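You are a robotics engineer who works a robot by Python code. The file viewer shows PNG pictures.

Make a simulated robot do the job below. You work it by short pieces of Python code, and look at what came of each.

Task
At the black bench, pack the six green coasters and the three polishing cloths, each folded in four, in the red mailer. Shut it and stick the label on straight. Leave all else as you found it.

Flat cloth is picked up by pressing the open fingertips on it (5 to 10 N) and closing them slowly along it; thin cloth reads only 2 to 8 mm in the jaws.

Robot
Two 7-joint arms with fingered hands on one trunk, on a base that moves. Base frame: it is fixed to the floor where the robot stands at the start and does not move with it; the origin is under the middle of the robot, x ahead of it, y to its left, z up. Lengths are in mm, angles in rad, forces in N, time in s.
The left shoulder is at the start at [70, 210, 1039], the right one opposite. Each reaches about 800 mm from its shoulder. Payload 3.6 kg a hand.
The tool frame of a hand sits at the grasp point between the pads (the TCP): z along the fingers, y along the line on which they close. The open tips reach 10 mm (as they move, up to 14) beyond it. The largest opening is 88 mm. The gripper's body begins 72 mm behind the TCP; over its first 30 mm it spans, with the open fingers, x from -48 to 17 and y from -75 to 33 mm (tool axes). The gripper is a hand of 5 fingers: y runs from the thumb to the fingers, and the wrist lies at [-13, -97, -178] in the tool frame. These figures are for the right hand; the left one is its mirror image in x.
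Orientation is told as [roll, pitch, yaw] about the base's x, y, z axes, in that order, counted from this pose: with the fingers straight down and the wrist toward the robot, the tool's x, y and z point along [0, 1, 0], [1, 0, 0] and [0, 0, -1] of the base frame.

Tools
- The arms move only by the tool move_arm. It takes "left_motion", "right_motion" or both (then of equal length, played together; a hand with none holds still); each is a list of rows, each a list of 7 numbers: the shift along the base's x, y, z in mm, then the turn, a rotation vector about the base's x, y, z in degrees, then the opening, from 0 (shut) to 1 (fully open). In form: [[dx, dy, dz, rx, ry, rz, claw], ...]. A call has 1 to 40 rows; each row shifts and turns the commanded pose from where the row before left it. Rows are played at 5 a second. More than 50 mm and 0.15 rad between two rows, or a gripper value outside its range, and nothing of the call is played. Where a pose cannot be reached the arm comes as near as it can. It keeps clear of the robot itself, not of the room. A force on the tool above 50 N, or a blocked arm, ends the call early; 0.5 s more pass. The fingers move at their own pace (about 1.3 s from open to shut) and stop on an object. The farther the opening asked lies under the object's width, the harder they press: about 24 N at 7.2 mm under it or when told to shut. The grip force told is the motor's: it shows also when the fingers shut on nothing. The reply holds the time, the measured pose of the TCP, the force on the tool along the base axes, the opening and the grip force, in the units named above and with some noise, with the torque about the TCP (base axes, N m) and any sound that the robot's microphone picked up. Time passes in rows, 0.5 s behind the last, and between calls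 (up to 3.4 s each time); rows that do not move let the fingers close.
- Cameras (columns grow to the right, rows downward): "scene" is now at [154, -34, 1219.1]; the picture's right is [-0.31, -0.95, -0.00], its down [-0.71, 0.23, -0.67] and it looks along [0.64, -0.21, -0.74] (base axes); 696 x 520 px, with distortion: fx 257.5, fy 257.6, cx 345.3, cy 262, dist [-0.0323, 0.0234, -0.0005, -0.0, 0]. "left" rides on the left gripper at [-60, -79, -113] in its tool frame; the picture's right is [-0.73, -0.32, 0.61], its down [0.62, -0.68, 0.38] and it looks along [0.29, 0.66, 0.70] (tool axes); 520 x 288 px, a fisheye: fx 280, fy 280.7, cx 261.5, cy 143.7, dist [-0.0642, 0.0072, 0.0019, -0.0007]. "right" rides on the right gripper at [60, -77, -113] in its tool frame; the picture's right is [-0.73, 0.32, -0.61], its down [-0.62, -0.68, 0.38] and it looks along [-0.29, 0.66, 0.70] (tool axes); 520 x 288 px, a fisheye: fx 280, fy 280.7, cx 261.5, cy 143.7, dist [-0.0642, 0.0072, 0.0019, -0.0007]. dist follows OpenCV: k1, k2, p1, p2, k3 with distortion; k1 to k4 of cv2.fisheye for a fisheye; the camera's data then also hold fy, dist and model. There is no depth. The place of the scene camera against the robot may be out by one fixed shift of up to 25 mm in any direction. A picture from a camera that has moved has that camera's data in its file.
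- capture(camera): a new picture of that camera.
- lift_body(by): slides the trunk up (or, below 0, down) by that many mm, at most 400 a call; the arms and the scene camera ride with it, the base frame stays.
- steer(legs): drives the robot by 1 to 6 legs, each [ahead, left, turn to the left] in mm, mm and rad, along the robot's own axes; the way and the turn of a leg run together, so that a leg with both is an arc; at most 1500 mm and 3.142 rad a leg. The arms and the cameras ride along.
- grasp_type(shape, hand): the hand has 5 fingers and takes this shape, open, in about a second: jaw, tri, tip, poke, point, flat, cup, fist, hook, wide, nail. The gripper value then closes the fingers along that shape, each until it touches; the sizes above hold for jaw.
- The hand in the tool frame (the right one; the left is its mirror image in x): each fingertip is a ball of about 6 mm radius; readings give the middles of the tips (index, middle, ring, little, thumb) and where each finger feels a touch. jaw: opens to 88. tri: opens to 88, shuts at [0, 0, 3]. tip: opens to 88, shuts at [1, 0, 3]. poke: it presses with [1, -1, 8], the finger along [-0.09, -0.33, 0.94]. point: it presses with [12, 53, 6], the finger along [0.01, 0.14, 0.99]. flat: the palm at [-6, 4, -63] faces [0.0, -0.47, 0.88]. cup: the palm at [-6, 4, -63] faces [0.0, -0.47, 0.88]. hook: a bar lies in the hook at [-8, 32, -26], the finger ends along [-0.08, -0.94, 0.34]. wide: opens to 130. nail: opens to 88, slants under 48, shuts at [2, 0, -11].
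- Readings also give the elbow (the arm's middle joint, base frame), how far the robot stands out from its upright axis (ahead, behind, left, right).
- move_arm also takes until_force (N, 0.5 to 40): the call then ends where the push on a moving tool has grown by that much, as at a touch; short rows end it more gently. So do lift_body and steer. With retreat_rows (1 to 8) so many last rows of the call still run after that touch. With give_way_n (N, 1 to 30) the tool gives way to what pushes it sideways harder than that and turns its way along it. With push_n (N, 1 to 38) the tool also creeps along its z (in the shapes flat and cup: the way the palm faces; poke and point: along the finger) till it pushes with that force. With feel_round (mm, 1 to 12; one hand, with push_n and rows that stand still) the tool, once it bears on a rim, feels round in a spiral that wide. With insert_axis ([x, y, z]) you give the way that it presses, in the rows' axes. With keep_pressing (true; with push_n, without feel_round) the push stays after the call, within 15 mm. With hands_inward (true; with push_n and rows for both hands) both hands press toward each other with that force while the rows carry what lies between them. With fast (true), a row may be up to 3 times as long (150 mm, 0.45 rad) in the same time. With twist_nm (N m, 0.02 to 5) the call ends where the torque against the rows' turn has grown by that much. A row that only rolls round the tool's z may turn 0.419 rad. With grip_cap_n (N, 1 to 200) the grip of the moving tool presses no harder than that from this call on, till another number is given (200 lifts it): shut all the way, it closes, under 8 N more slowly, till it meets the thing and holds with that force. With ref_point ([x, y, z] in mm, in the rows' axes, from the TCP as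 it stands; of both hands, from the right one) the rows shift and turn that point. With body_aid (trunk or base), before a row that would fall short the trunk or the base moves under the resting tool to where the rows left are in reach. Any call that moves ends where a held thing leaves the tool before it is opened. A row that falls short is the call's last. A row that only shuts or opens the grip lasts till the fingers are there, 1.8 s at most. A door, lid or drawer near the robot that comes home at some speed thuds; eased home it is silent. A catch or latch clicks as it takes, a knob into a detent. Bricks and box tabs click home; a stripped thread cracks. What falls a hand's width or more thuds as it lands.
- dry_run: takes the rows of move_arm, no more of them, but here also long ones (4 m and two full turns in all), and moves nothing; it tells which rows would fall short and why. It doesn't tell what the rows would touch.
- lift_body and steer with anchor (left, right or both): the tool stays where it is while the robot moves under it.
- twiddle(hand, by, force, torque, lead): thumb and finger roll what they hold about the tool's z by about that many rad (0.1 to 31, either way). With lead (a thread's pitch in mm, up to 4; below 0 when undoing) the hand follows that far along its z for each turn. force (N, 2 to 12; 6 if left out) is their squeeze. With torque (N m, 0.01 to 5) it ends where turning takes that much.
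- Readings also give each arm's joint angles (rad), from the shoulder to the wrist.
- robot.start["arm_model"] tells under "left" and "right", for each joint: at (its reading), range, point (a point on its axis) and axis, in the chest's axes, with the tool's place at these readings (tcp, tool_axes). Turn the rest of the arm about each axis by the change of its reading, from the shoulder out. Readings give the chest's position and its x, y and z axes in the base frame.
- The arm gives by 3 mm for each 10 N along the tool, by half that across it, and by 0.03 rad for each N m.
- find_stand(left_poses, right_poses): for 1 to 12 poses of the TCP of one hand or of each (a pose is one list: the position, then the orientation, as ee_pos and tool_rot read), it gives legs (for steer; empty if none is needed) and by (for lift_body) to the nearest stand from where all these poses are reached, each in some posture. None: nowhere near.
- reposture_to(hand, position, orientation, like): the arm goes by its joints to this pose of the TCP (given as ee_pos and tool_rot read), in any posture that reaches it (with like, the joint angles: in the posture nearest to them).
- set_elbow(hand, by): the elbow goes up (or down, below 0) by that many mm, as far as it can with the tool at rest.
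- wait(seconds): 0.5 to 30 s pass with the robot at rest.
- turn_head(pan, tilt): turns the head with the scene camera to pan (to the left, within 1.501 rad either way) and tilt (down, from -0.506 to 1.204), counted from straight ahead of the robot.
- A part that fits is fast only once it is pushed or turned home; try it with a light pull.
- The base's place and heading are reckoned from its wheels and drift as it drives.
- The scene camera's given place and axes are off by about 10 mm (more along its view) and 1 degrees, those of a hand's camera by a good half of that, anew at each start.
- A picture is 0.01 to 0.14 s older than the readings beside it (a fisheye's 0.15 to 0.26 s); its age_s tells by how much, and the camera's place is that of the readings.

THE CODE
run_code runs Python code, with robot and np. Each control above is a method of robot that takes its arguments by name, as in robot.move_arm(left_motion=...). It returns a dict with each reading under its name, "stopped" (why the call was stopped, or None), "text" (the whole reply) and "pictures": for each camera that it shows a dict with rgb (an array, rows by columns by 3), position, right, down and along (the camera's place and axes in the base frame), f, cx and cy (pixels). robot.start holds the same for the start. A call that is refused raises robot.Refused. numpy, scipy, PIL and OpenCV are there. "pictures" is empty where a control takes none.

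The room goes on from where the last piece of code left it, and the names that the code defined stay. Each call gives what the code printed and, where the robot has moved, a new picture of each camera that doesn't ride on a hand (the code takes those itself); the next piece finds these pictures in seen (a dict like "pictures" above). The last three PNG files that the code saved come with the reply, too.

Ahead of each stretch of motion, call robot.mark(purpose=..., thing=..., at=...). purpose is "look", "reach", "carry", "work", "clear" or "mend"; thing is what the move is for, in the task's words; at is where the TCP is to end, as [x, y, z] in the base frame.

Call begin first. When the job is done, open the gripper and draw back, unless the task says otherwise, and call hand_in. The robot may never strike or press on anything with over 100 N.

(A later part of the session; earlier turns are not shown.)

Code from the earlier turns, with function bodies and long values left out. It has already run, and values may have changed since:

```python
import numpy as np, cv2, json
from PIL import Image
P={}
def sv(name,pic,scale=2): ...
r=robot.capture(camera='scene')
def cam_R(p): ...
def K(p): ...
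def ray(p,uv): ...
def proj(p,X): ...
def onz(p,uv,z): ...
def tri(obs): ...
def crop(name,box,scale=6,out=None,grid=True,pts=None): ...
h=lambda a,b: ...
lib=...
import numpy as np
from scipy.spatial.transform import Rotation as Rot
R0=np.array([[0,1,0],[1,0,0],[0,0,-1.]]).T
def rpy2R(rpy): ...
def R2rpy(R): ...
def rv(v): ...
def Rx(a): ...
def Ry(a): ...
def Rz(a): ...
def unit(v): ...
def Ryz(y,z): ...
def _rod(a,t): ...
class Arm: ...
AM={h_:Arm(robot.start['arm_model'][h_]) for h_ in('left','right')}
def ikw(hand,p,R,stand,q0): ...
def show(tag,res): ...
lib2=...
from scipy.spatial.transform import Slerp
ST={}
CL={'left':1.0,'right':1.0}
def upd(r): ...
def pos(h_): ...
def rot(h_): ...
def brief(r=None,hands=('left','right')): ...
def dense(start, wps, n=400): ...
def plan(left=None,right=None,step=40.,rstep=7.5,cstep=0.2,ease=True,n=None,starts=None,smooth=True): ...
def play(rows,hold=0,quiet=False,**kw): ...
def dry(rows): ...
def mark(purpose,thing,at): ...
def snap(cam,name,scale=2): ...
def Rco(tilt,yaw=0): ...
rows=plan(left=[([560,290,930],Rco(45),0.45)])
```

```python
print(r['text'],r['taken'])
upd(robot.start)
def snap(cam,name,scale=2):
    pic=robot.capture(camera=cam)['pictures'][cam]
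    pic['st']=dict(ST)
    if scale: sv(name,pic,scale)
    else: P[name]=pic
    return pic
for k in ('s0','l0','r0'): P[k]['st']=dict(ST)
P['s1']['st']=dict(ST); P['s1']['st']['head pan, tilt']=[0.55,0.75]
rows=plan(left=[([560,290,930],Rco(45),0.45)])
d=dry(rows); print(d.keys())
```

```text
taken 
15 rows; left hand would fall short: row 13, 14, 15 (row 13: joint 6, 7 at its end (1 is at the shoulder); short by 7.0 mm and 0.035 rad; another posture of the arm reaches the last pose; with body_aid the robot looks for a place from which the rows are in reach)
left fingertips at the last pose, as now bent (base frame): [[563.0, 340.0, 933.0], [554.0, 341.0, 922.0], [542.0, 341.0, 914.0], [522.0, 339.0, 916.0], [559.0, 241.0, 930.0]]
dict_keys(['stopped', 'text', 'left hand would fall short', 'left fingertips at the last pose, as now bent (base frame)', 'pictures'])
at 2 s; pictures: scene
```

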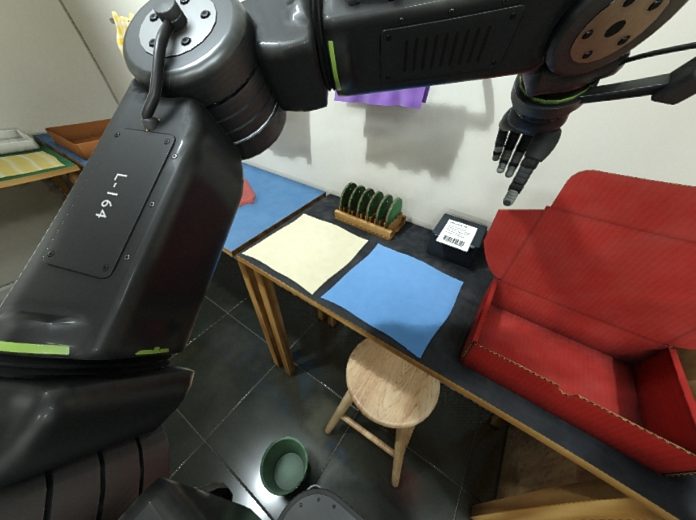

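```python
def Rpl(al,psi):
    a=np.radians(al);p=np.radians(psi)
    return Ryz([-np.sin(a)*np.cos(p),-np.sin(a)*np.sin(p),-np.cos(a)],[np.cos(a)*np.cos(p),np.cos(a)*np.sin(p),-np.sin(a)])
def allik(hand,p,R,stand,n=40,seed=0):
    rg=np.random.default_rng(seed);a=AM[hand];out=[]
    for i in range(n):
        q0=rg.uniform(a.rng[:,0],a.rng[:,1])
        res=ikw(hand,p,R,stand,q0)
        if res[1]<1 and res[2]<0.5:
            mg=np.minimum(res[0]-a.rng[:,0],a.rng[:,1]-res[0]).min()
            out.append((mg,res))
    out.sort(key=lambda t:-t[0]);return out
stand=(90,0,0,1130)
for tag,p,R in [('pick1',[785,320,835],Rco(45)),('pick6',[795,500,835],Rco(45)),('place-90',[560,-185,800],Rpl(35,-90)),('place-60',[560,-165,800],Rpl(35,-60)),('place-30',[560,-165,800],Rpl(35,-30)),('place0',[560,-165,800],Rpl(35,0))]:
    o=allik('left',p,R,stand)
    print(tag,len(o))
    for mg,res in o[:7]: show('   %.2f'%mg,res)
```

```text
pick1 17
   0.27 [0.63, -0.01, 0.05, 1.22, -0.72, -1.14, 1.86] err 0 0 elbow [363. 211. 900.] wrist [650. 223. 952.]
   0.25 [0.66, -0.15, 0.27, 1.22, 2.26, 1.03, -1.41] err 0 0 elbow [366. 172. 906.] wrist [650. 223. 952.]
   0.22 [0.63, 0.07, -0.06, 1.22, -0.64, -1.19, 1.92] err 0 0 elbow [362. 230. 901.] wrist [650. 223. 952.]
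   0.20 [0.67, -0.2, 0.35, 1.22, -0.93, -0.99, 1.7] err 0 0 elbow [368. 161. 910.] wrist [650. 223. 952.]
   0.18 [0.68, -0.22, 0.38, 1.22, 2.19, 0.97, -1.46] err 0 0 elbow [368. 156. 912.] wrist [650. 223. 952.]
   0.16 [1.65, 0.45, -2.41, 1.22, -2.32, 1.08, 0.01] err 0 0 elbow [ 443.  327. 1131.] wrist [650. 223. 952.]
   0.12 [0.67, 0.25, -0.34, 1.22, -0.42, -1.29, 2.1] err 0 0 elbow [366. 277. 912.] wrist [650. 223. 952.]
pick6 22
   0.60 [0.82, 0.19, 0.42, 0.87, -0.61, -0.8, 1.56] err 0 0 elbow [394. 282. 945.] wrist [660. 403. 952.]
   0.52 [1.12, 0.76, -1.32, 0.87, 0.36, -0.89, 2.44] err 0 0 elbow [ 379.  402. 1031.] wrist [660. 403. 952.]
   0.48 [0.81, 0.53, -0.36, 0.87, -0.13, -0.93, 1.99] err 0 0 elbow [371. 358. 964.] wrist [660. 403. 952.]
   0.44 [1.26, 0.77, -1.64, 0.87, 0.5, -0.85, 2.56] err 0 0 elbow [ 386.  404. 1054.] wrist [660. 403. 952.]
   0.39 [1.47, -0.01, 2.15, 0.87, 1.2, 0.1, -2.06] err 0 0 elbow [ 461.  234. 1084.] wrist [660. 403. 952.]
   0.37 [1.43, -0.03, 2.04, 0.87, -1.73, -0.15, 0.98] err 0 0 elbow [ 460.  228. 1074.] wrist [660. 403. 952.]
   0.36 [1.4, -0.04, 1.97, 0.87, -1.64, -0.18, 0.95] err 0 0 elbow [ 459.  225. 1067.] wrist [660. 403. 952.]
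place-90 13
   0.37 [1.35, -0.04, -1.77, 1.26, -1.65, 1.02, -0.27] err 0 0 elbow [ 454.  172. 1057.] wrist [547. -95. 981.]
   0.34 [1.43, -0.06, -1.89, 1.26, -1.53, 0.93, -0.27] err 0 0 elbow [ 458.  166. 1079.] wrist [547. -95. 981.]
   0.24 [1.63, -0.16, -2.2, 1.26, -1.15, 0.69, -0.34] err 0 0 elbow [ 457.  139. 1133.] wrist [547. -95. 981.]
   0.21 [1.16, -0.02, -1.51, 1.26, -1.88, 1.21, -0.31] err 0 0 elbow [ 439.  175. 1011.] wrist [547. -95. 981.]
   0.13 [1.32, -0.03, -1.74, 1.26, 1.46, -1.04, 2.87] err 0 0 elbow [ 453.  173. 1051.] wrist [547. -95. 981.]
   0.10 [1.06, -0.04, -1.37, 1.26, 1.12, -1.31, 2.79] err 0 0 elbow [427. 172. 986.] wrist [547. -95. 981.]
   0.08 [1.04, -0.04, -1.33, 1.26, -2.05, 1.33, -0.36] err 0 0 elbow [424. 170. 981.] wrist [547. -95. 981.]
place-60 9
   0.35 [1.53, -0.05, -2.01, 1.46, -1.75, 0.86, 0.58] err 0 0 elbow [ 462.  169. 1104.] wrist [504. -93. 981.]
   0.30 [1.28, 0.02, -1.71, 1.46, -1.99, 1.12, 0.48] err 0 0 elbow [ 451.  189. 1039.] wrist [504. -93. 981.]
   0.23 [1.21, 0.03, -1.63, 1.46, -2.06, 1.18, 0.44] err 0 0 elbow [ 445.  191. 1021.] wrist [504. -93. 981.]
   0.17 [1.14, 0.03, -1.55, 1.46, 1.02, -1.24, -2.73] err 0 0 elbow [ 438.  191. 1004.] wrist [504. -93. 981.]
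   0.11 [1.84, -0.29, -2.42, 1.46, -1.28, 0.45, 0.54] err 0 0 elbow [ 441.  106. 1186.] wrist [504. -93. 981.]
   0.10 [1.07, 0.02, -1.46, 1.46, 0.95, -1.31, -2.78] err 0 0 elbow [429. 189. 985.] wrist [504. -93. 981.]
   0.07 [1.02, 0.02, -1.4, 1.46, -2.23, 1.35, 0.33] err 0 0 elbow [423. 188. 975.] wrist [504. -93. 981.]
place-30 10
   0.24 [1.36, -0.11, -1.83, 1.43, -2.05, 1.17, 1.16] err 0 0 elbow [ 451.  150. 1060.] wrist [ 476. -131.  981.]
   0.23 [1.35, -0.11, -1.82, 1.43, -2.05, 1.18, 1.15] err 0 0 elbow [ 451.  150. 1058.] wrist [ 476. -131.  981.]
   0.11 [1.22, -0.08, -1.67, 1.43, -2.19, 1.3, 1.08] err 0 0 elbow [ 441.  157. 1023.] wrist [ 476. -131.  981.]
   0.09 [1.19, -0.08, -1.64, 1.43, 0.93, -1.33, -2.08] err 0 0 elbow [ 439.  157. 1016.] wrist [ 476. -131.  981.]
   0.07 [1.17, -0.08, -1.61, 1.43, -2.24, 1.34, 1.04] err 0 0 elbow [ 436.  158. 1011.] wrist [ 476. -131.  981.]
   0.07 [1.16, -0.08, -1.61, 1.43, -2.24, 1.35, 1.04] err 0 0 elbow [ 436.  158. 1010.] wrist [ 476. -131.  981.]
   0.06 [1.16, -0.08, -1.61, 1.43, -2.24, 1.35, 1.04] err 0 0 elbow [ 436.  158. 1009.] wrist [ 476. -131.  981.]
place0 6
   0.11 [1.41, -0.29, -1.91, 1.24, -1.95, 1.26, 1.67] err 0 0 elbow [ 439.   98. 1075.] wrist [ 470. -178.  981.]
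   0.08 [1.33, -0.27, -1.82, 1.24, -2.05, 1.33, 1.63] err 0 0 elbow [ 436.  103. 1056.] wrist [ 470. -178.  981.]
   0.06 [1.32, -0.26, -1.8, 1.24, -2.08, 1.35, 1.62] err 0 0 elbow [ 436.  104. 1052.] wrist [ 470. -178.  981.]
   0.05 [1.3, -0.26, -1.78, 1.24, 1.05, -1.36, -1.53] err 0 0 elbow [ 435.  105. 1048.] wrist [ 470. -177.  981.]
   0.03 [1.59, -0.37, -2.13, 1.24, -1.7, 1.07, 1.72] err 0 0 elbow [ 435.   77. 1121.] wrist [ 470. -178.  981.]
   0.03 [1.59, -0.37, -2.13, 1.24, -1.7, 1.07, 1.72] err 0 0 elbow [ 435.   77. 1121.] wrist [ 470. -178.  981.]
at 2 s; pictures: none, as the robot has not moved
```

```python
def cur_stand():
    c=ST['chest position']; return (c[0],c[1],np.degrees(ST['robot x, y, heading'][2]),c[2])
def qnow(h_): return np.array(ST[h_+'_joint angles'])
def simj(hand,q0,q1,stand=None,n=10):
    bx,by,th,cz=stand or cur_stand();Rb=Rz(th);c=np.array([bx,by,cz])
    for t in np.linspace(0,1,n+1):
        p,R,pts,_=AM[hand].fk(q0+(q1-q0)*t);p=Rb@p+c;R=Rb@R
        cam=p+R@np.array([-60 if hand=='left' else 60,-78,-113])
        print('%.1f'%t,'tcp',p.round(),'z',(R[:,2]*100).round(),'cam',cam.round(),'wrist',(Rb@pts[5]+c).round(),'elbow',(Rb@pts[3]+c).round())
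for tgt in ([620,300,900],):
    o=allik('left',tgt,Rco(45),cur_stand(),60)
    for mg,res in o[:14]: show('   %.2f'%mg,res)
res=ikw('left',[620,300,900],Rco(45),cur_stand(),[1.65,0.65,-2.2,1.4,-2.32,1.08,0.01]); show('t',res)
simj('left',qnow('left'),res[0])
```

```text
0.07 [2.14, 0.63, -2.44, 1.81, -2.18, 1.34, -0.02] err 0 0 elbow [ 299.  377. 1161.] wrist [ 485.  203. 1017.]
   0.07 [2.14, 0.63, -2.44, 1.81, -2.18, 1.34, -0.02] err 0 0 elbow [ 299.  377. 1160.] wrist [ 485.  203. 1017.]
   0.06 [2.13, 0.64, -2.43, 1.81, -2.19, 1.35, -0.03] err 0 0 elbow [ 299.  379. 1158.] wrist [ 485.  203. 1017.]
   0.06 [2.13, 0.64, -2.42, 1.81, -2.19, 1.36, -0.03] err 0 0 elbow [ 299.  379. 1157.] wrist [ 485.  203. 1017.]
   0.05 [2.12, 0.65, -2.41, 1.81, -2.2, 1.37, -0.04] err 0 0 elbow [ 299.  381. 1155.] wrist [ 485.  203. 1017.]
   0.03 [2.19, 0.57, -2.53, 1.81, -2.14, 1.28, 0.02] err 0 0 elbow [ 299.  364. 1176.] wrist [ 485.  203. 1017.]
   0.03 [0.69, -0.37, 0.3, 1.81, -0.93, -1.38, 1.26] err 0 0 elbow [277. 108. 835.] wrist [ 485.  203. 1017.]
   0.03 [0.69, -0.37, 0.3, 1.81, -0.93, -1.38, 1.26] err 0 0 elbow [277. 108. 835.] wrist [ 485.  203. 1017.]
   0.03 [0.69, -0.37, 0.3, 1.81, 2.21, 1.38, -1.88] err 0 0 elbow [277. 108. 835.] wrist [ 485.  203. 1017.]
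   0.03 [0.69, -0.37, 0.3, 1.81, -0.93, -1.38, 1.26] err 0 0 elbow [277. 108. 835.] wrist [ 485.  203. 1017.]
   0.03 [0.69, -0.37, 0.3, 1.81, 2.21, 1.38, -1.88] err 0 0 elbow [277. 108. 835.] wrist [ 485.  203. 1017.]
   0.03 [0.69, -0.36, 0.3, 1.81, 2.21, 1.38, -1.88] err 0 0 elbow [277. 109. 835.] wrist [ 485.  203. 1017.]
   0.03 [2.1, 0.67, -2.38, 1.81, -2.21, 1.38, -0.05] err 0 0 elbow [ 298.  385. 1150.] wrist [ 485.  203. 1017.]
   0.03 [0.69, -0.36, 0.3, 1.81, 2.21, 1.38, -1.88] err 0 0 elbow [277. 109. 834.] wrist [ 485.  203. 1017.]
t [2.11, 0.66, -2.39, 1.81, -2.21, 1.38, -0.05] err 0 0 elbow [ 298.  384. 1151.] wrist [ 485.  203. 1017.]
0.0 tcp [ 565.   36. 1088.] z [   0.   -0. -100.] cam [ 486.  -23. 1200.] wrist [ 467.   49. 1265.] elbow [ 314.  292. 1208.]
0.1 tcp [ 635.   45. 1115.] z [ 41.  10. -91.] cam [ 509.   -7. 1177.] wrist [ 477.   61. 1241.] elbow [ 315.  301. 1202.]
0.2 tcp [ 673.   39. 1149.] z [ 73.  15. -66.] cam [ 525.   13. 1150.] wrist [ 485.   74. 1217.] elbow [ 314.  311. 1197.]
0.3 tcp [ 681.   18. 1168.] z [ 93.  10. -35.] cam [ 540.   38. 1121.] wrist [ 492.   88. 1193.] elbow [ 314.  320. 1192.]
0.4 tcp [ 666.   -8. 1154.] z [99. -7. -8.] cam [ 553.   69. 1093.] wrist [ 497.  102. 1168.] elbow [ 313.  329. 1186.]
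0.5 tcp [ 642.  -22. 1105.] z [ 95. -32.   4.] cam [ 566.  102. 1070.] wrist [ 500.  118. 1142.] elbow [ 311.  339. 1181.]
0.6 tcp [ 619.   -7. 1032.] z [ 84. -54.  -2.] cam [ 577.  135. 1053.] wrist [ 501.  134. 1117.] elbow [ 310.  348. 1175.]
0.7 tcp [606.  43. 956.] z [ 73. -64. -23.] cam [ 585.  164. 1042.] wrist [ 501.  151. 1091.] elbow [ 308.  357. 1169.]
0.8 tcp [605. 124. 899.] z [ 66. -57. -49.] cam [ 589.  189. 1034.] wrist [ 498.  168. 1066.] elbow [ 305.  366. 1163.]
0.9 tcp [612. 217. 880.] z [ 65. -33. -68.] cam [ 588.  208. 1028.] wrist [ 493.  186. 1041.] elbow [ 302.  375. 1157.]
1.0 tcp [620. 300. 900.] z [ 71.  -0. -71.] cam [ 582.  222. 1022.] wrist [ 485.  203. 1017.] elbow [ 298.  384. 1151.]
at 2 s; pictures: none, as the robot has not moved
```

```python
st=(2.6,-1.3,0.1,1119)
tgt=[610,340,940]
res=ikw('left',tgt,Rco(40),st,[2.0,0.6,-2.44,1.6,-2.2,1.1,0.0]); show('t',res)
simj('left',qnow('left'),res[0],st)
```

```text
t [2.08, 0.73, -2.54, 1.86, -2.41, 1.3, 0.14] err 0 0 elbow [ 290.  402. 1217.] wrist [ 466.  243. 1045.]
0.0 tcp [ 565.   36. 1168.] z [   0.   -0. -100.] cam [ 486.  -24. 1280.] wrist [ 467.   49. 1345.] elbow [ 315.  292. 1287.]
0.1 tcp [ 638.   53. 1190.] z [ 41.  12. -90.] cam [ 513.   -3. 1251.] wrist [ 479.   64. 1316.] elbow [ 315.  303. 1281.]
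0.2 tcp [ 679.   54. 1219.] z [ 73.  19. -66.] cam [ 532.   21. 1219.] wrist [ 489.   80. 1287.] elbow [ 314.  315. 1275.]
0.3 tcp [ 689.   37. 1230.] z [ 93.  14. -35.] cam [ 547.   51. 1184.] wrist [ 497.   98. 1256.] elbow [ 314.  326. 1268.]
0.4 tcp [ 676.   15. 1208.] z [ 99.  -3. -10.] cam [ 559.   87. 1150.] wrist [ 502.  117. 1225.] elbow [ 312.  337. 1261.]
0.5 tcp [ 653.    7. 1150.] z [ 96. -26.   0.] cam [ 568.  127. 1120.] wrist [ 504.  137. 1194.] elbow [ 310.  348. 1254.]
0.6 tcp [ 629.   29. 1069.] z [ 88. -47.  -7.] cam [ 576.  167. 1097.] wrist [ 503.  158. 1163.] elbow [ 307.  359. 1246.]
0.7 tcp [611.  88. 990.] z [ 78. -56. -27.] cam [ 580.  203. 1082.] wrist [ 499.  179. 1132.] elbow [ 304.  370. 1239.]
0.8 tcp [604. 173. 936.] z [ 72. -48. -50.] cam [ 580.  232. 1072.] wrist [ 491.  201. 1102.] elbow [ 300.  381. 1232.]
0.9 tcp [605. 265. 919.] z [ 71. -27. -65.] cam [ 575.  251. 1065.] wrist [ 480.  222. 1073.] elbow [ 296.  392. 1224.]
1.0 tcp [610. 340. 940.] z [ 77.  -0. -64.] cam [ 562.  262. 1059.] wrist [ 466.  243. 1045.] elbow [ 290.  402. 1217.]
at 2 s; pictures: none, as the robot has not moved
```

```python
mark('reach','the green coasters',tgt)
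r=upd(robot.lift_body(by=80)); brief(r)
r=upd(robot.reposture_to(hand='left',position=tgt,orientation=R2rpy(Rco(40)).tolist(),like=res[0].tolist())); brief(r)
print(r['chest position'])
snap('scene','s2');snap('left','l2');snap('right','r2')
```

```text
t 3.2 stopped: None
  left [568.1, 34.1, 1164.4] [0.002, 0.002, 0.0] F [-0.1, -0.2, -0.6] w 87.6 gf 0.0 q [2.18, 0.36, -1.71, 1.46, 1.56, -1.41, 1.1] elb [316.0, 291.0, 1287.0]
  right [448.8, -348.8, 997.0] [0.002, 0.004, 0.002] F [-0.3, 0.2, -0.4] w 87.6 gf 0.1 q [0.52, 1.48, -0.27, 2.2, 1.25, -1.31, 0.68] elb [113.0, -515.0, 1102.0]
t 8.0 stopped: None
  left [610.2, 340.0, 940.4] [-0.873, -0.002, 1.567] F [1.2, 0.8, 2.3] w 87.9 gf 0.1 q [2.07, 0.76, -2.49, 1.87, -2.43, 1.32, 0.11] elb [287.0, 410.0, 1210.0]
  right [448.6, -348.0, 997.9] [0.002, 0.004, 0.002] F [-0.5, 0.7, 0.6] w 87.6 gf 0.1 q [0.52, 1.47, -0.26, 2.2, 1.25, -1.32, 0.68] elb [113.0, -515.0, 1100.9]
[2.6, -0.5, 1118.9]
at 8 s; pictures: scene, s2.png, l2.png, r2.png
```

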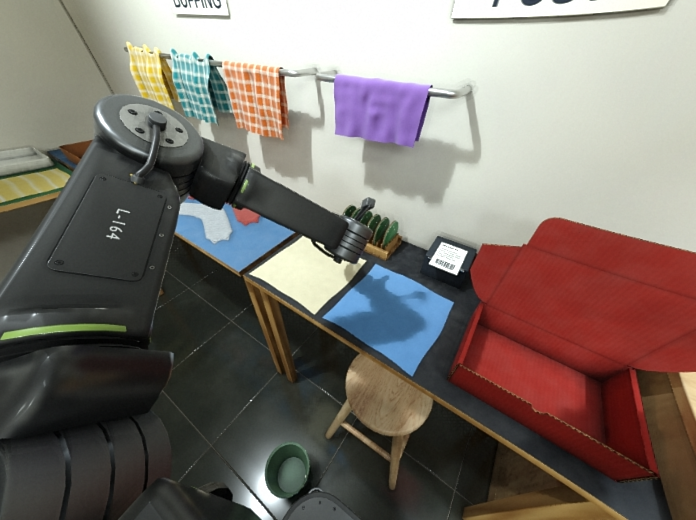

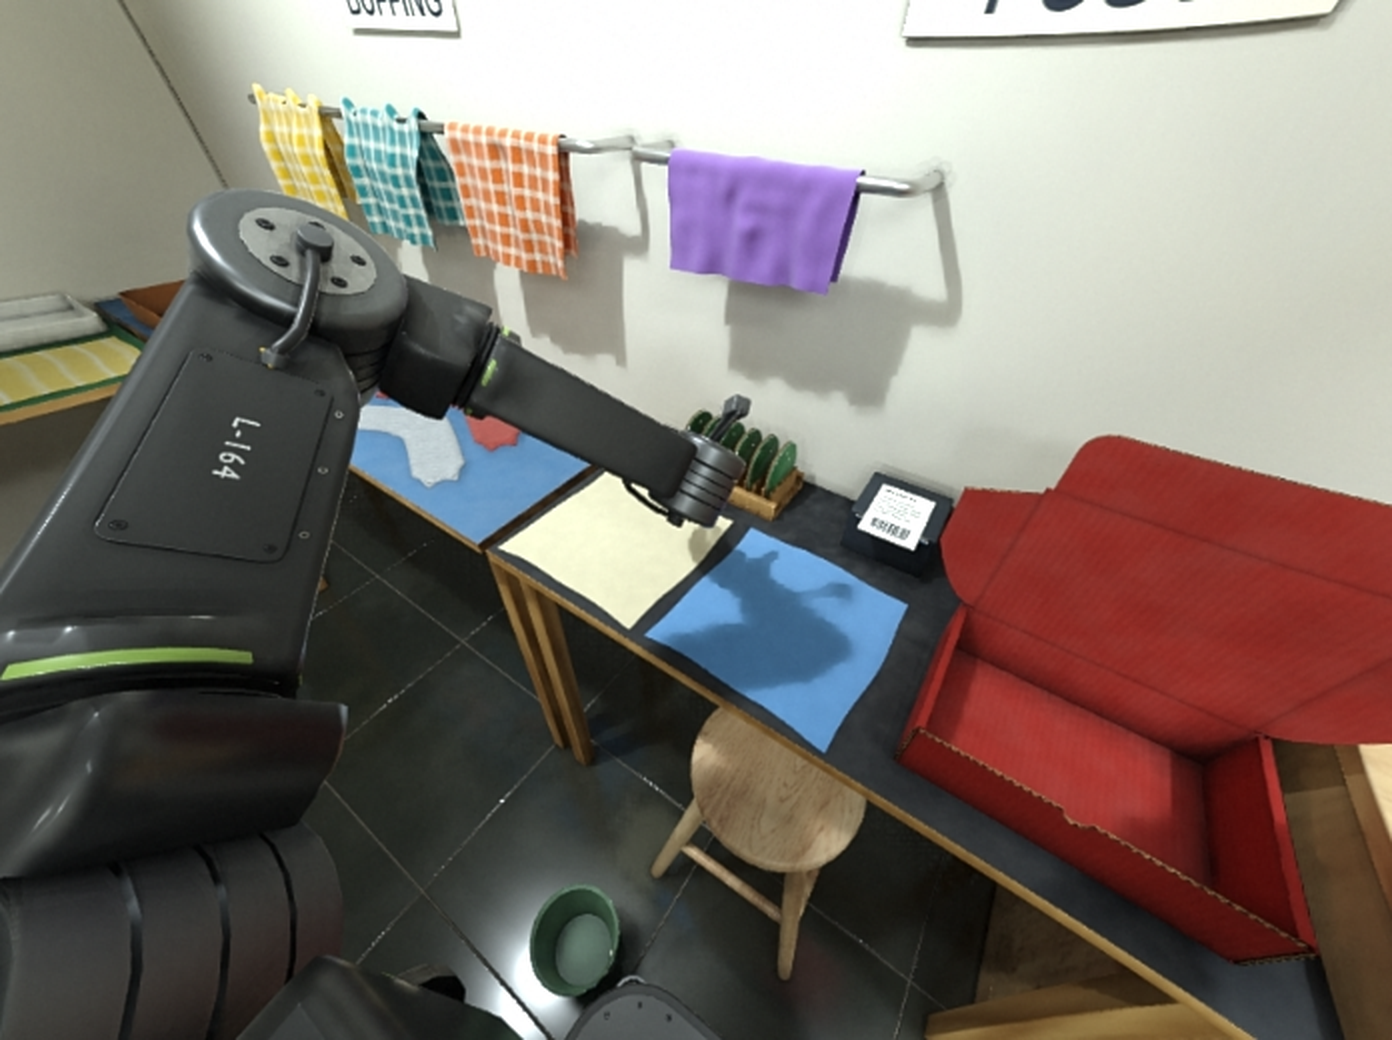

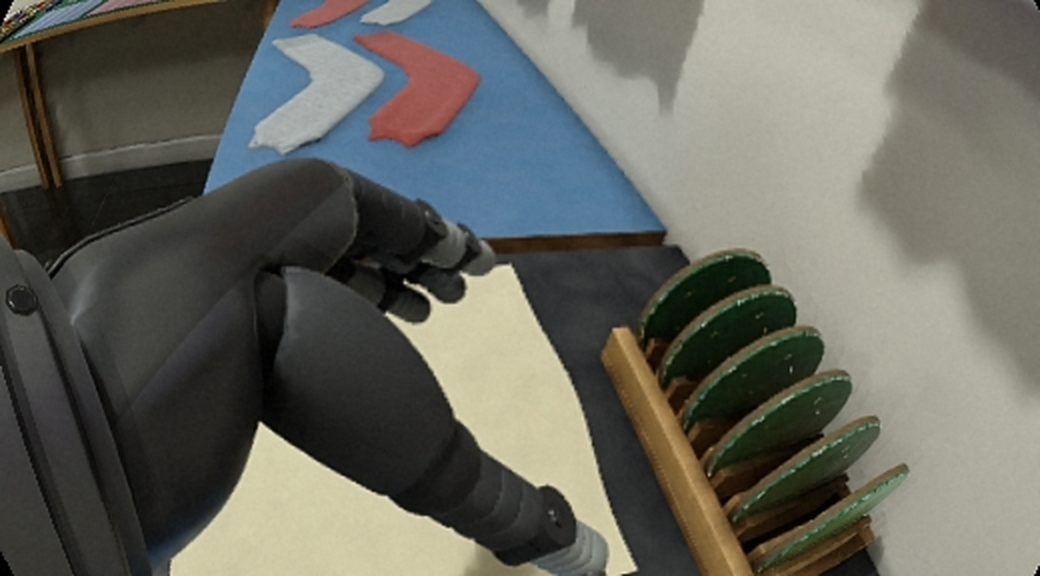

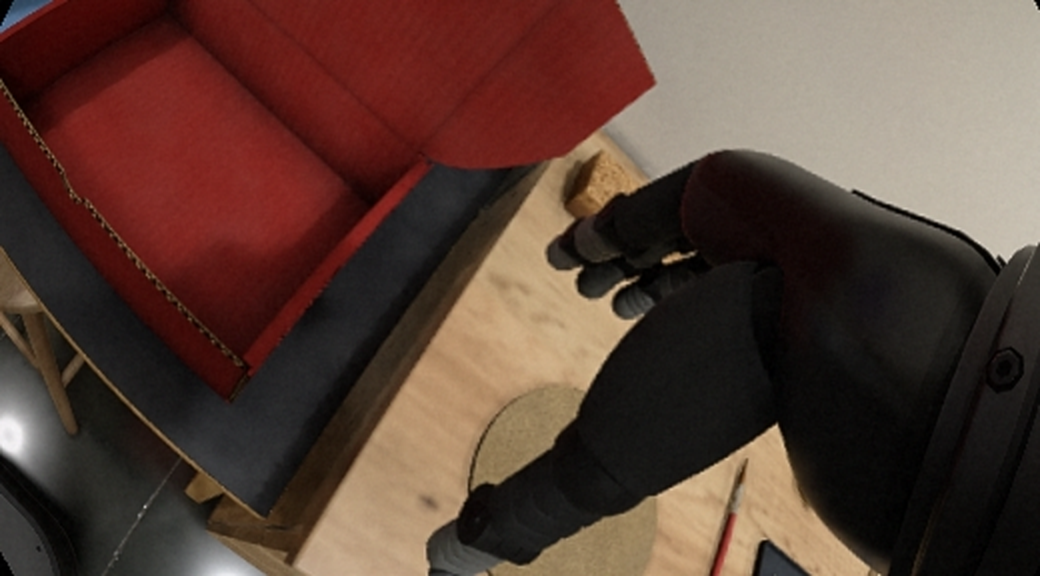

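```python
snap('left','l2b',0)
for k in ('l0','l2','l2b'):
    p=P[k];s_=p['st'];R=rpy2R(s_['left_tool_rot']);t=np.array(s_['left_ee_pos'])
    print(k,R.T@(p['position']-t),(R.T@cam_R(p)).round(3).tolist(),p['age_s'])
    print(proj(p,t+np.array(s_['left_fingertips'])@R.T).round(1).tolist())
im=np.vstack([np.hstack([P['l0']['rgb'],P['l2']['rgb']]),np.hstack([P['l2b']['rgb'],(P['l0']['rgb']//2+P['l2b']['rgb']//2)])])
Image.fromarray(im).resize((1560,864),Image.LANCZOS).save('c1.png')
crop('l2b',(270,100,480,288),6,'c2.png')
crop('s2',(300,60,490,170),7,'c3.png')
```

```text
l0 [ -59.4  -78.6 -113.4] [[-0.726, 0.625, 0.289], [-0.326, -0.681, 0.655], [0.606, 0.381, 0.698]] 0.198
[[245.2, 129.4], [230.8, 143.0], [212.9, 154.5], [183.6, 159.1], [298.6, 277.9]]
l2 [ -62.   -76.7 -111.9] [[-0.724, 0.626, 0.29], [-0.325, -0.68, 0.657], [0.608, 0.381, 0.696]] 0.214
[[242.4, 133.2], [228.0, 146.8], [210.2, 158.3], [180.6, 163.0], [294.9, 284.0]]
l2b [ -62.   -76.7 -111.9] [[-0.724, 0.626, 0.29], [-0.325, -0.68, 0.657], [0.608, 0.381, 0.696]] 0.214
[[242.4, 133.2], [228.0, 146.8], [210.2, 158.3], [180.6, 163.0], [294.9, 284.0]]
at 8 s; pictures: c1.png, c2.png, c3.png
```

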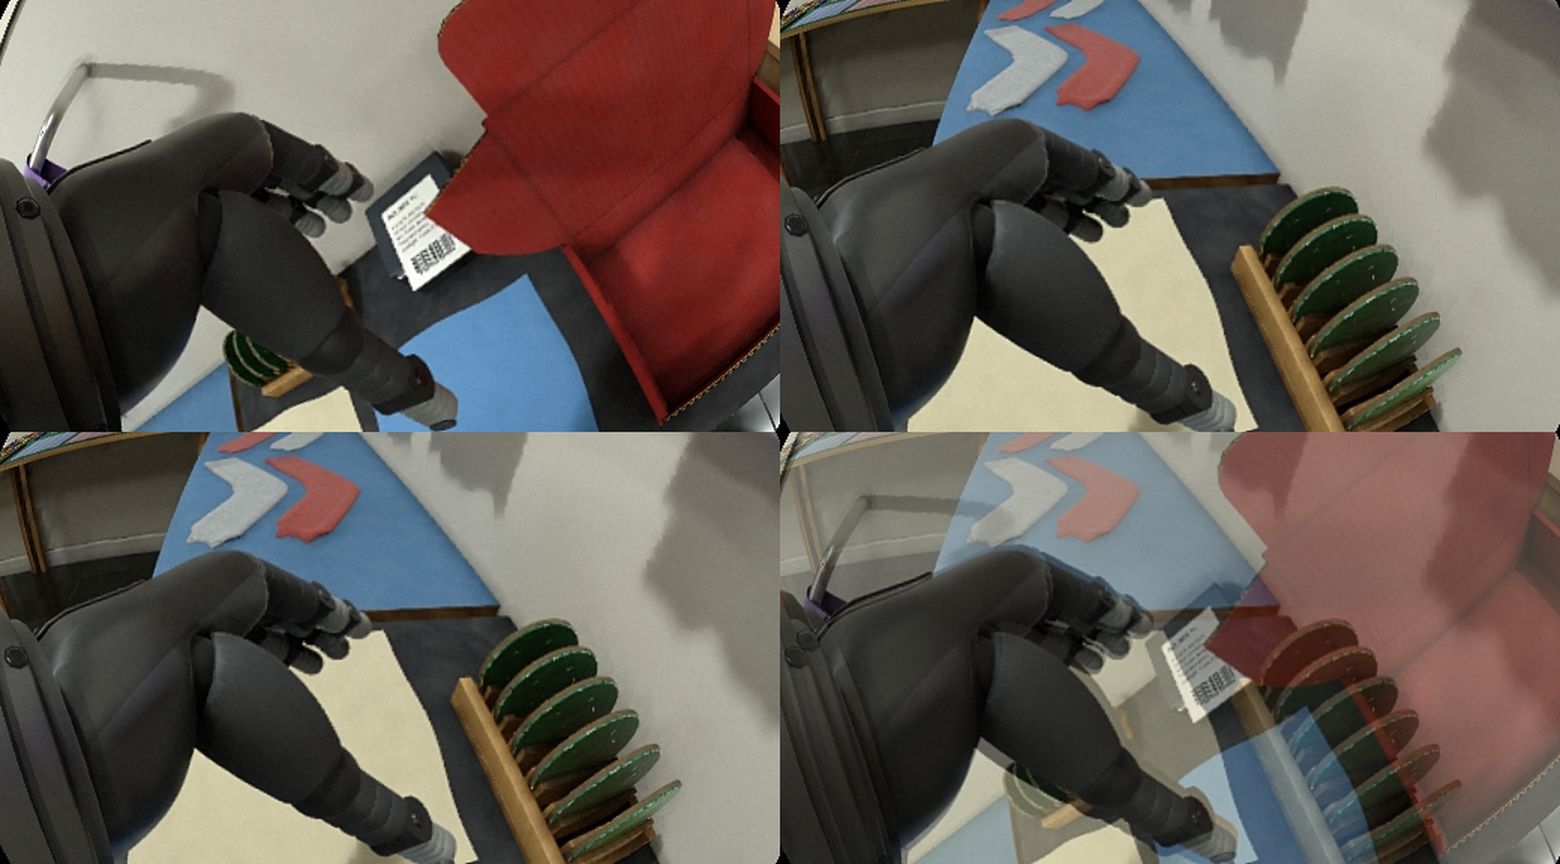

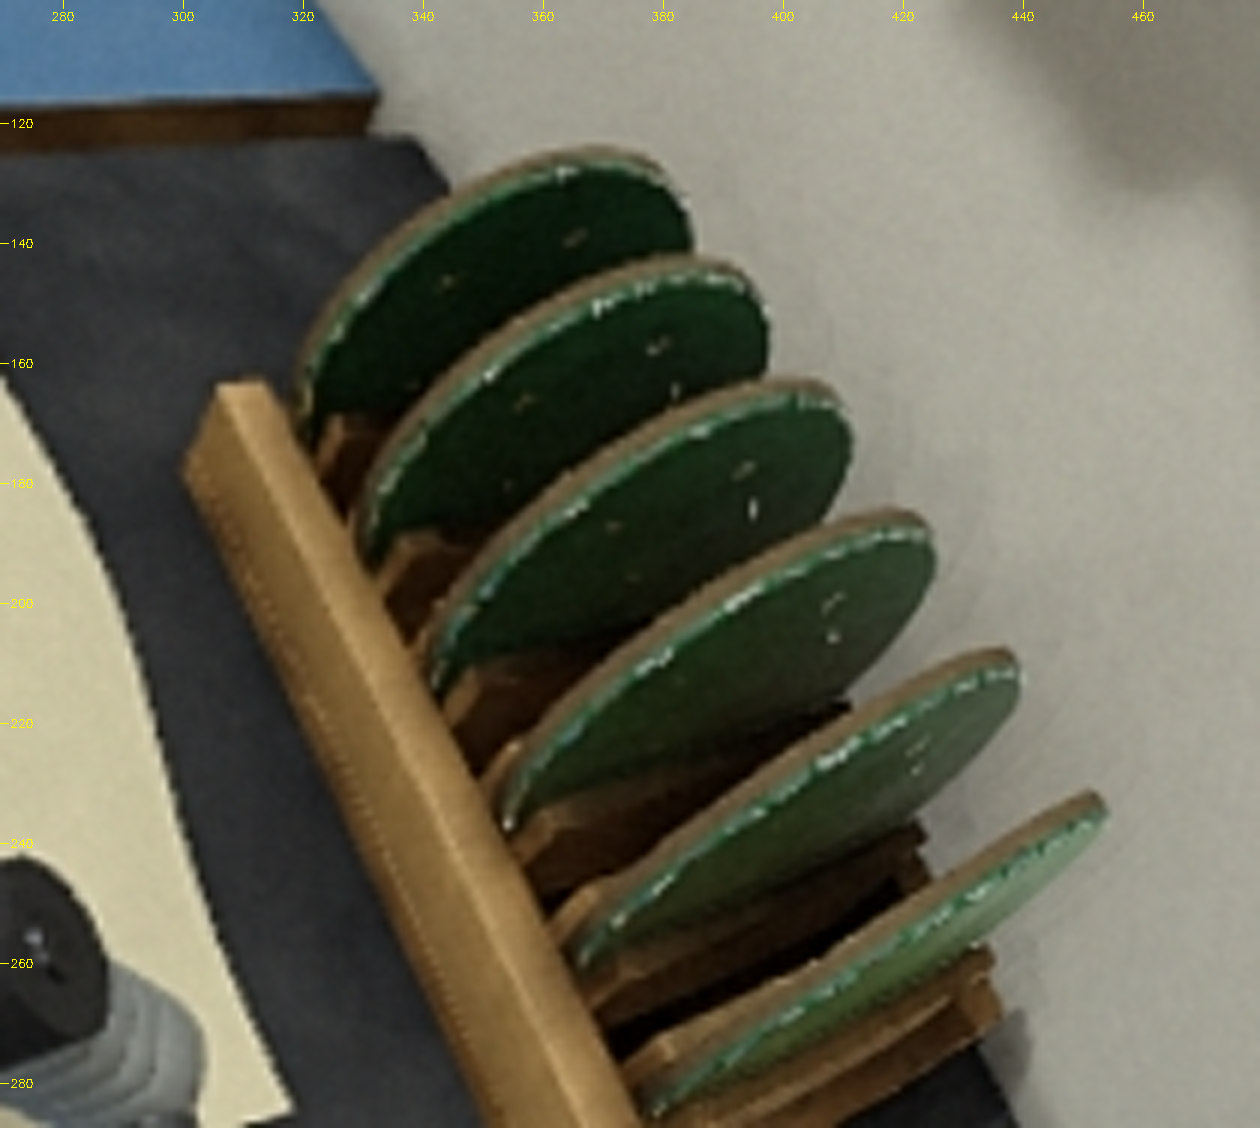

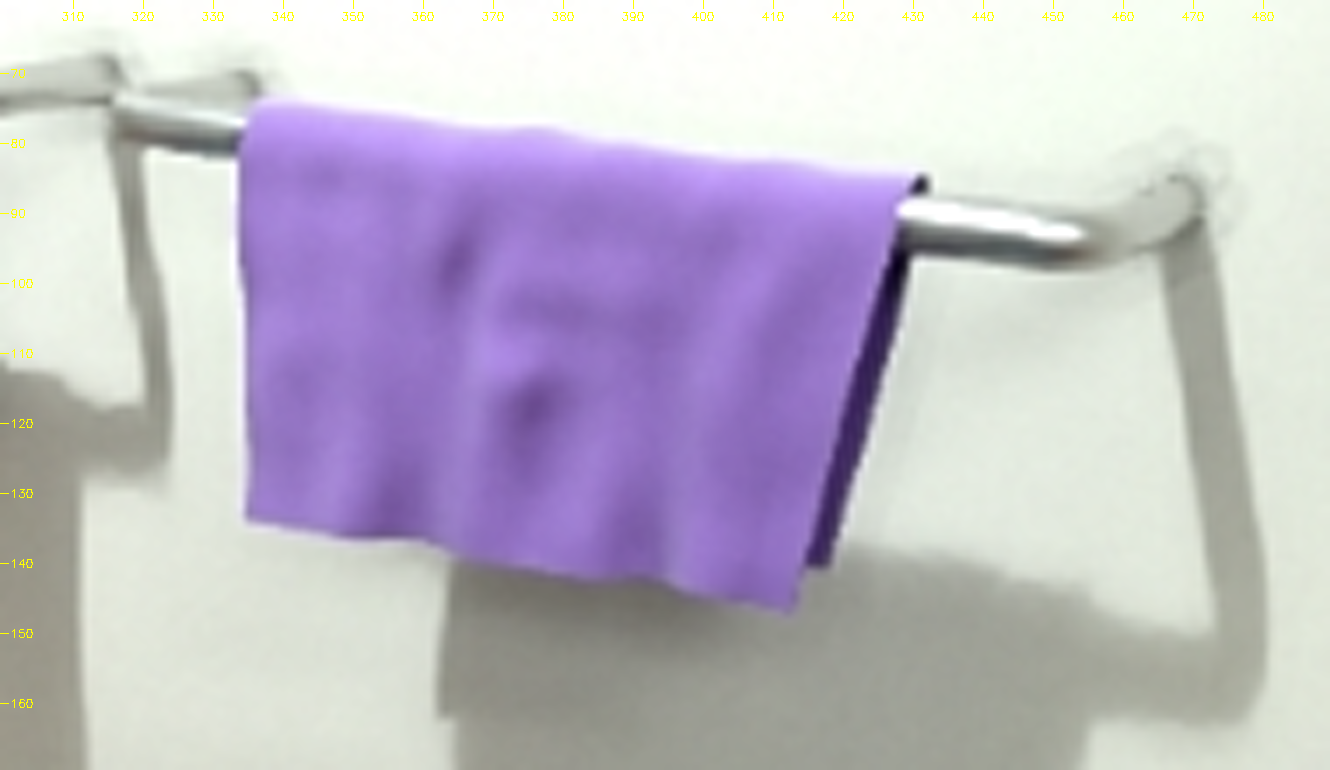

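```python
OBS={}
def add2(name,d):
    for k,v in d.items(): OBS[(name,k)]=np.array(h(*v))
def add1(name,d):
    for k,v in d.items(): OBS[(name,k)]=np.array(v,float)
add2('s0',dict(bFR=(518,484),bFL=(307,510),bNL=(229,711),bNR=(516,658),yFR=(280,518),yNR=(199,722),lNL=(418,439),lNR=(484,429),lFL=(423,385),wL=(467,330),wR=(840,293),xFLT=(568,571),xFRT=(836,518),xFRB=(826,563),lidTL=(529,292),lidTR=(789,269),hR=(776,417),pur=(131,156),benchR=(886,586),rackNL=(126,499)))
add2('s1',dict(bFR=(927,565),bFL=(756,487),bNL=(641,594),bNR=(841,716),yFR=(737,481),yNR=(625,588),yNL=(484,507),yFL=(608,427),lNL=(871,481),lNR=(935,503),lFL=(899,438),lFR=(955,456),wL=(997,421),xFLT=(948,684),pur=(841,217),lidTL=(1093,412),hR=(1340,692),blueB=(651,386),rackNL=(669,421)))
add2('s2',dict(bFR=(908,605),bFL=(752,527),bNL=(645,635),bNR=(826,751),yFR=(733,520),yNR=(628,627),yNL=(497,547),lNL=(858,524),lNR=(916,549),lFL=(883,484),lFR=(936,502),wL=(965,489),xFRT=(1315,955),pur=(827,294),hR=(1263,736),xFLT=(917,727)))
add2('l0',dict(bFR=(702,366),yFR=(460,516),lNL=(552,387),lFL=(508,284),lFR=(573,232),wL=(569,286),xFLT=(886,562),lidTL=(645,161),hR=(1005,101)))
add2('l2',dict(yFL=(512,265),yFR=(637,571),blueB=(666,231),rackNL=(612,328)))
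add2('r0',dict(xFRT=(285,308),xFRB=(250,366),benchR=(298,516),hR=(496,79)))
add2('r2',dict(xFRT=(246,369),xFRB=(231,400),benchR=(268,516),hR=(426,157),wR=(656,82)))
def montage(keys,out,w=10,sc=8,cols=9,extra=None):
    tiles=[]
    for (n,k) in keys:
        u=OBS[(n,k)];im=P[n]['rgb']
        M=np.array([[1/sc,0,u[0]-w],[0,1/sc,u[1]-w]])
        t=cv2.warpAffine(im,M,(2*w*sc,2*w*sc),flags=cv2.INTER_CUBIC|cv2.WARP_INVERSE_MAP)
        t=np.ascontiguousarray((255*(t/255.)**0.75).astype(np.uint8))
        cv2.circle(t,(w*sc,w*sc),2,(0,255,255),-1)
        cv2.putText(t,n+' '+k,(2,12),0,0.42,(255,0,255),1); t[-1]=0;t[:,-1]=0
        tiles.append(t)
    while len(tiles)%cols:tiles.append(np.zeros_like(tiles[0]))
    Image.fromarray(np.vstack([np.hstack(tiles[i:i+cols]) for i in range(0,len(tiles),cols)])).save(out)
ks=sorted(OBS,key=lambda t:(t[1],t[0]))
montage(ks[:40],'c1.png',cols=8);montage(ks[40:],'c2.png',cols=8)
```

```text
at 8 s; pictures: c1.png, c2.png
```

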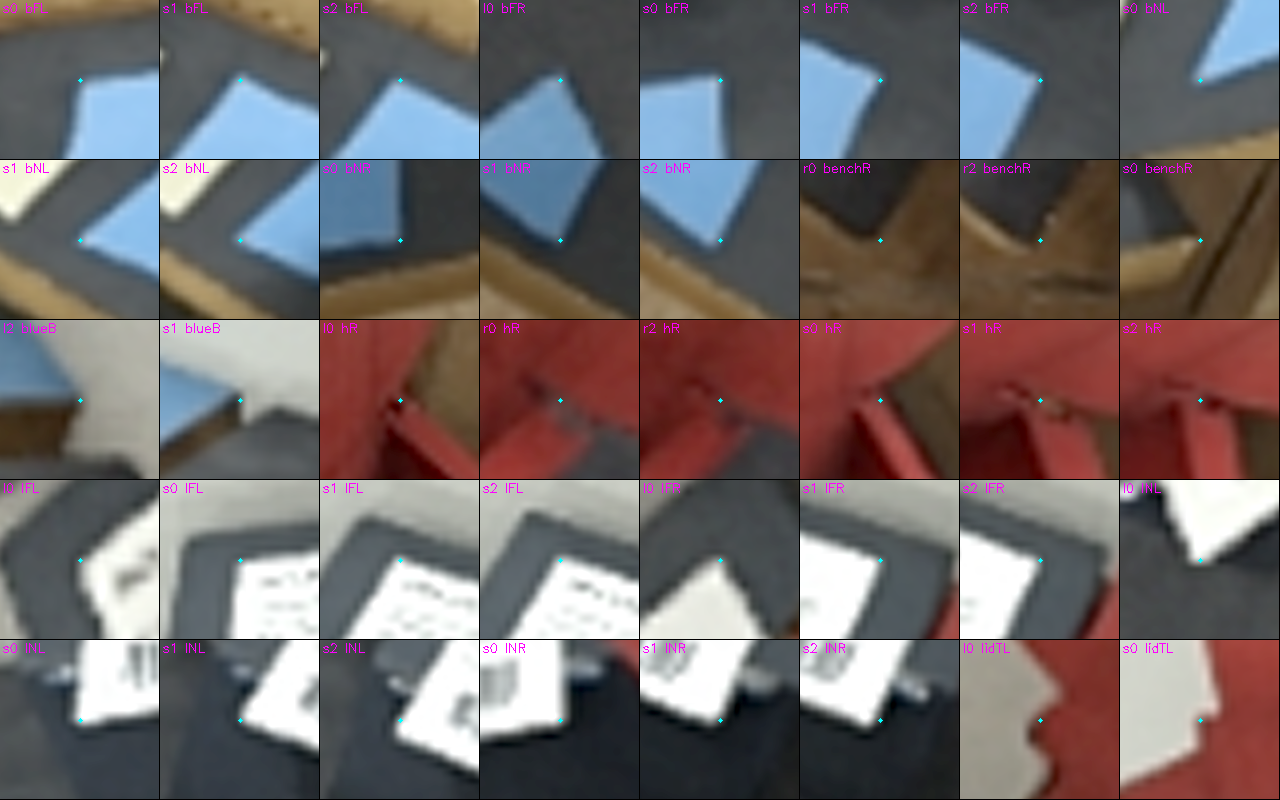

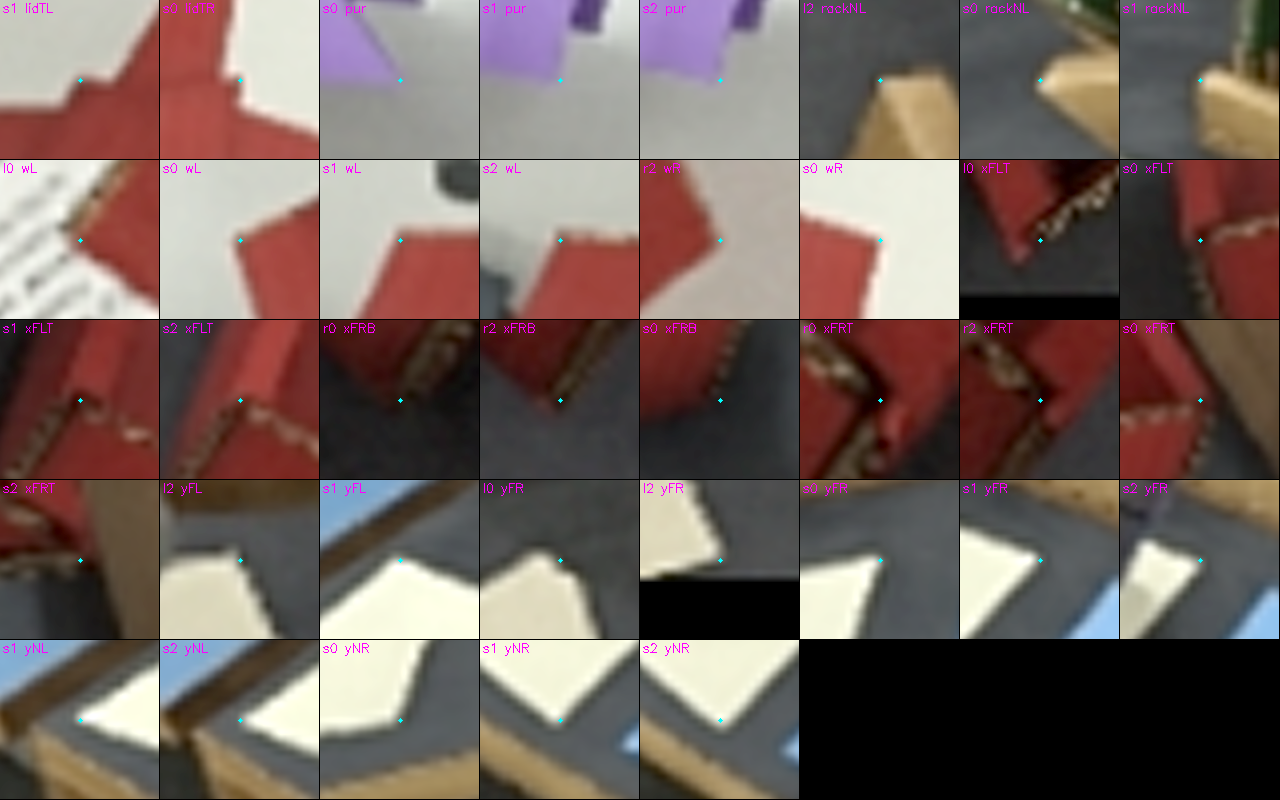

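```python
def tips(s_,h_):
    R=rpy2R(s_[h_+'_tool_rot']);return np.array(s_[h_+'_ee_pos'])+np.array(s_[h_+'_fingertips'])@R.T
def cropi(p,box,scale,pts=None,gamma=0.7):
    p=dict(P[p] if isinstance(p,str) else p);p['rgb']=(255*(p['rgb']/255.)**gamma).astype(np.uint8)
    crop(p,box,scale,'tmp_.jpg',True,pts);return np.array(Image.open('tmp_.jpg'))
a=cropi('s0',(170,100,240,170),7,proj(P['s0'],tips(P['s0']['st'],'left')))
b=cropi('s1',(475,145,545,215),7,proj(P['s1'],tips(P['s1']['st'],'left')))
c=cropi('s0',(425,195,495,265),7,proj(P['s0'],tips(P['s0']['st'],'right')))
d=cropi('l0',(185,100,255,170),7,proj(P['l0'],tips(P['l0']['st'],'left')))
e=cropi('r0',(265,100,335,170),7,proj(P['r0'],tips(P['r0']['st'],'right')))
f=cropi('l0',(255,218,325,288),7,proj(P['l0'],tips(P['l0']['st'],'left')))
Image.fromarray(np.vstack([np.hstack([a,b,c]),np.hstack([d,e,f])])).save('c1.png')
```

```text
at 8 s; pictures: c1.png
```

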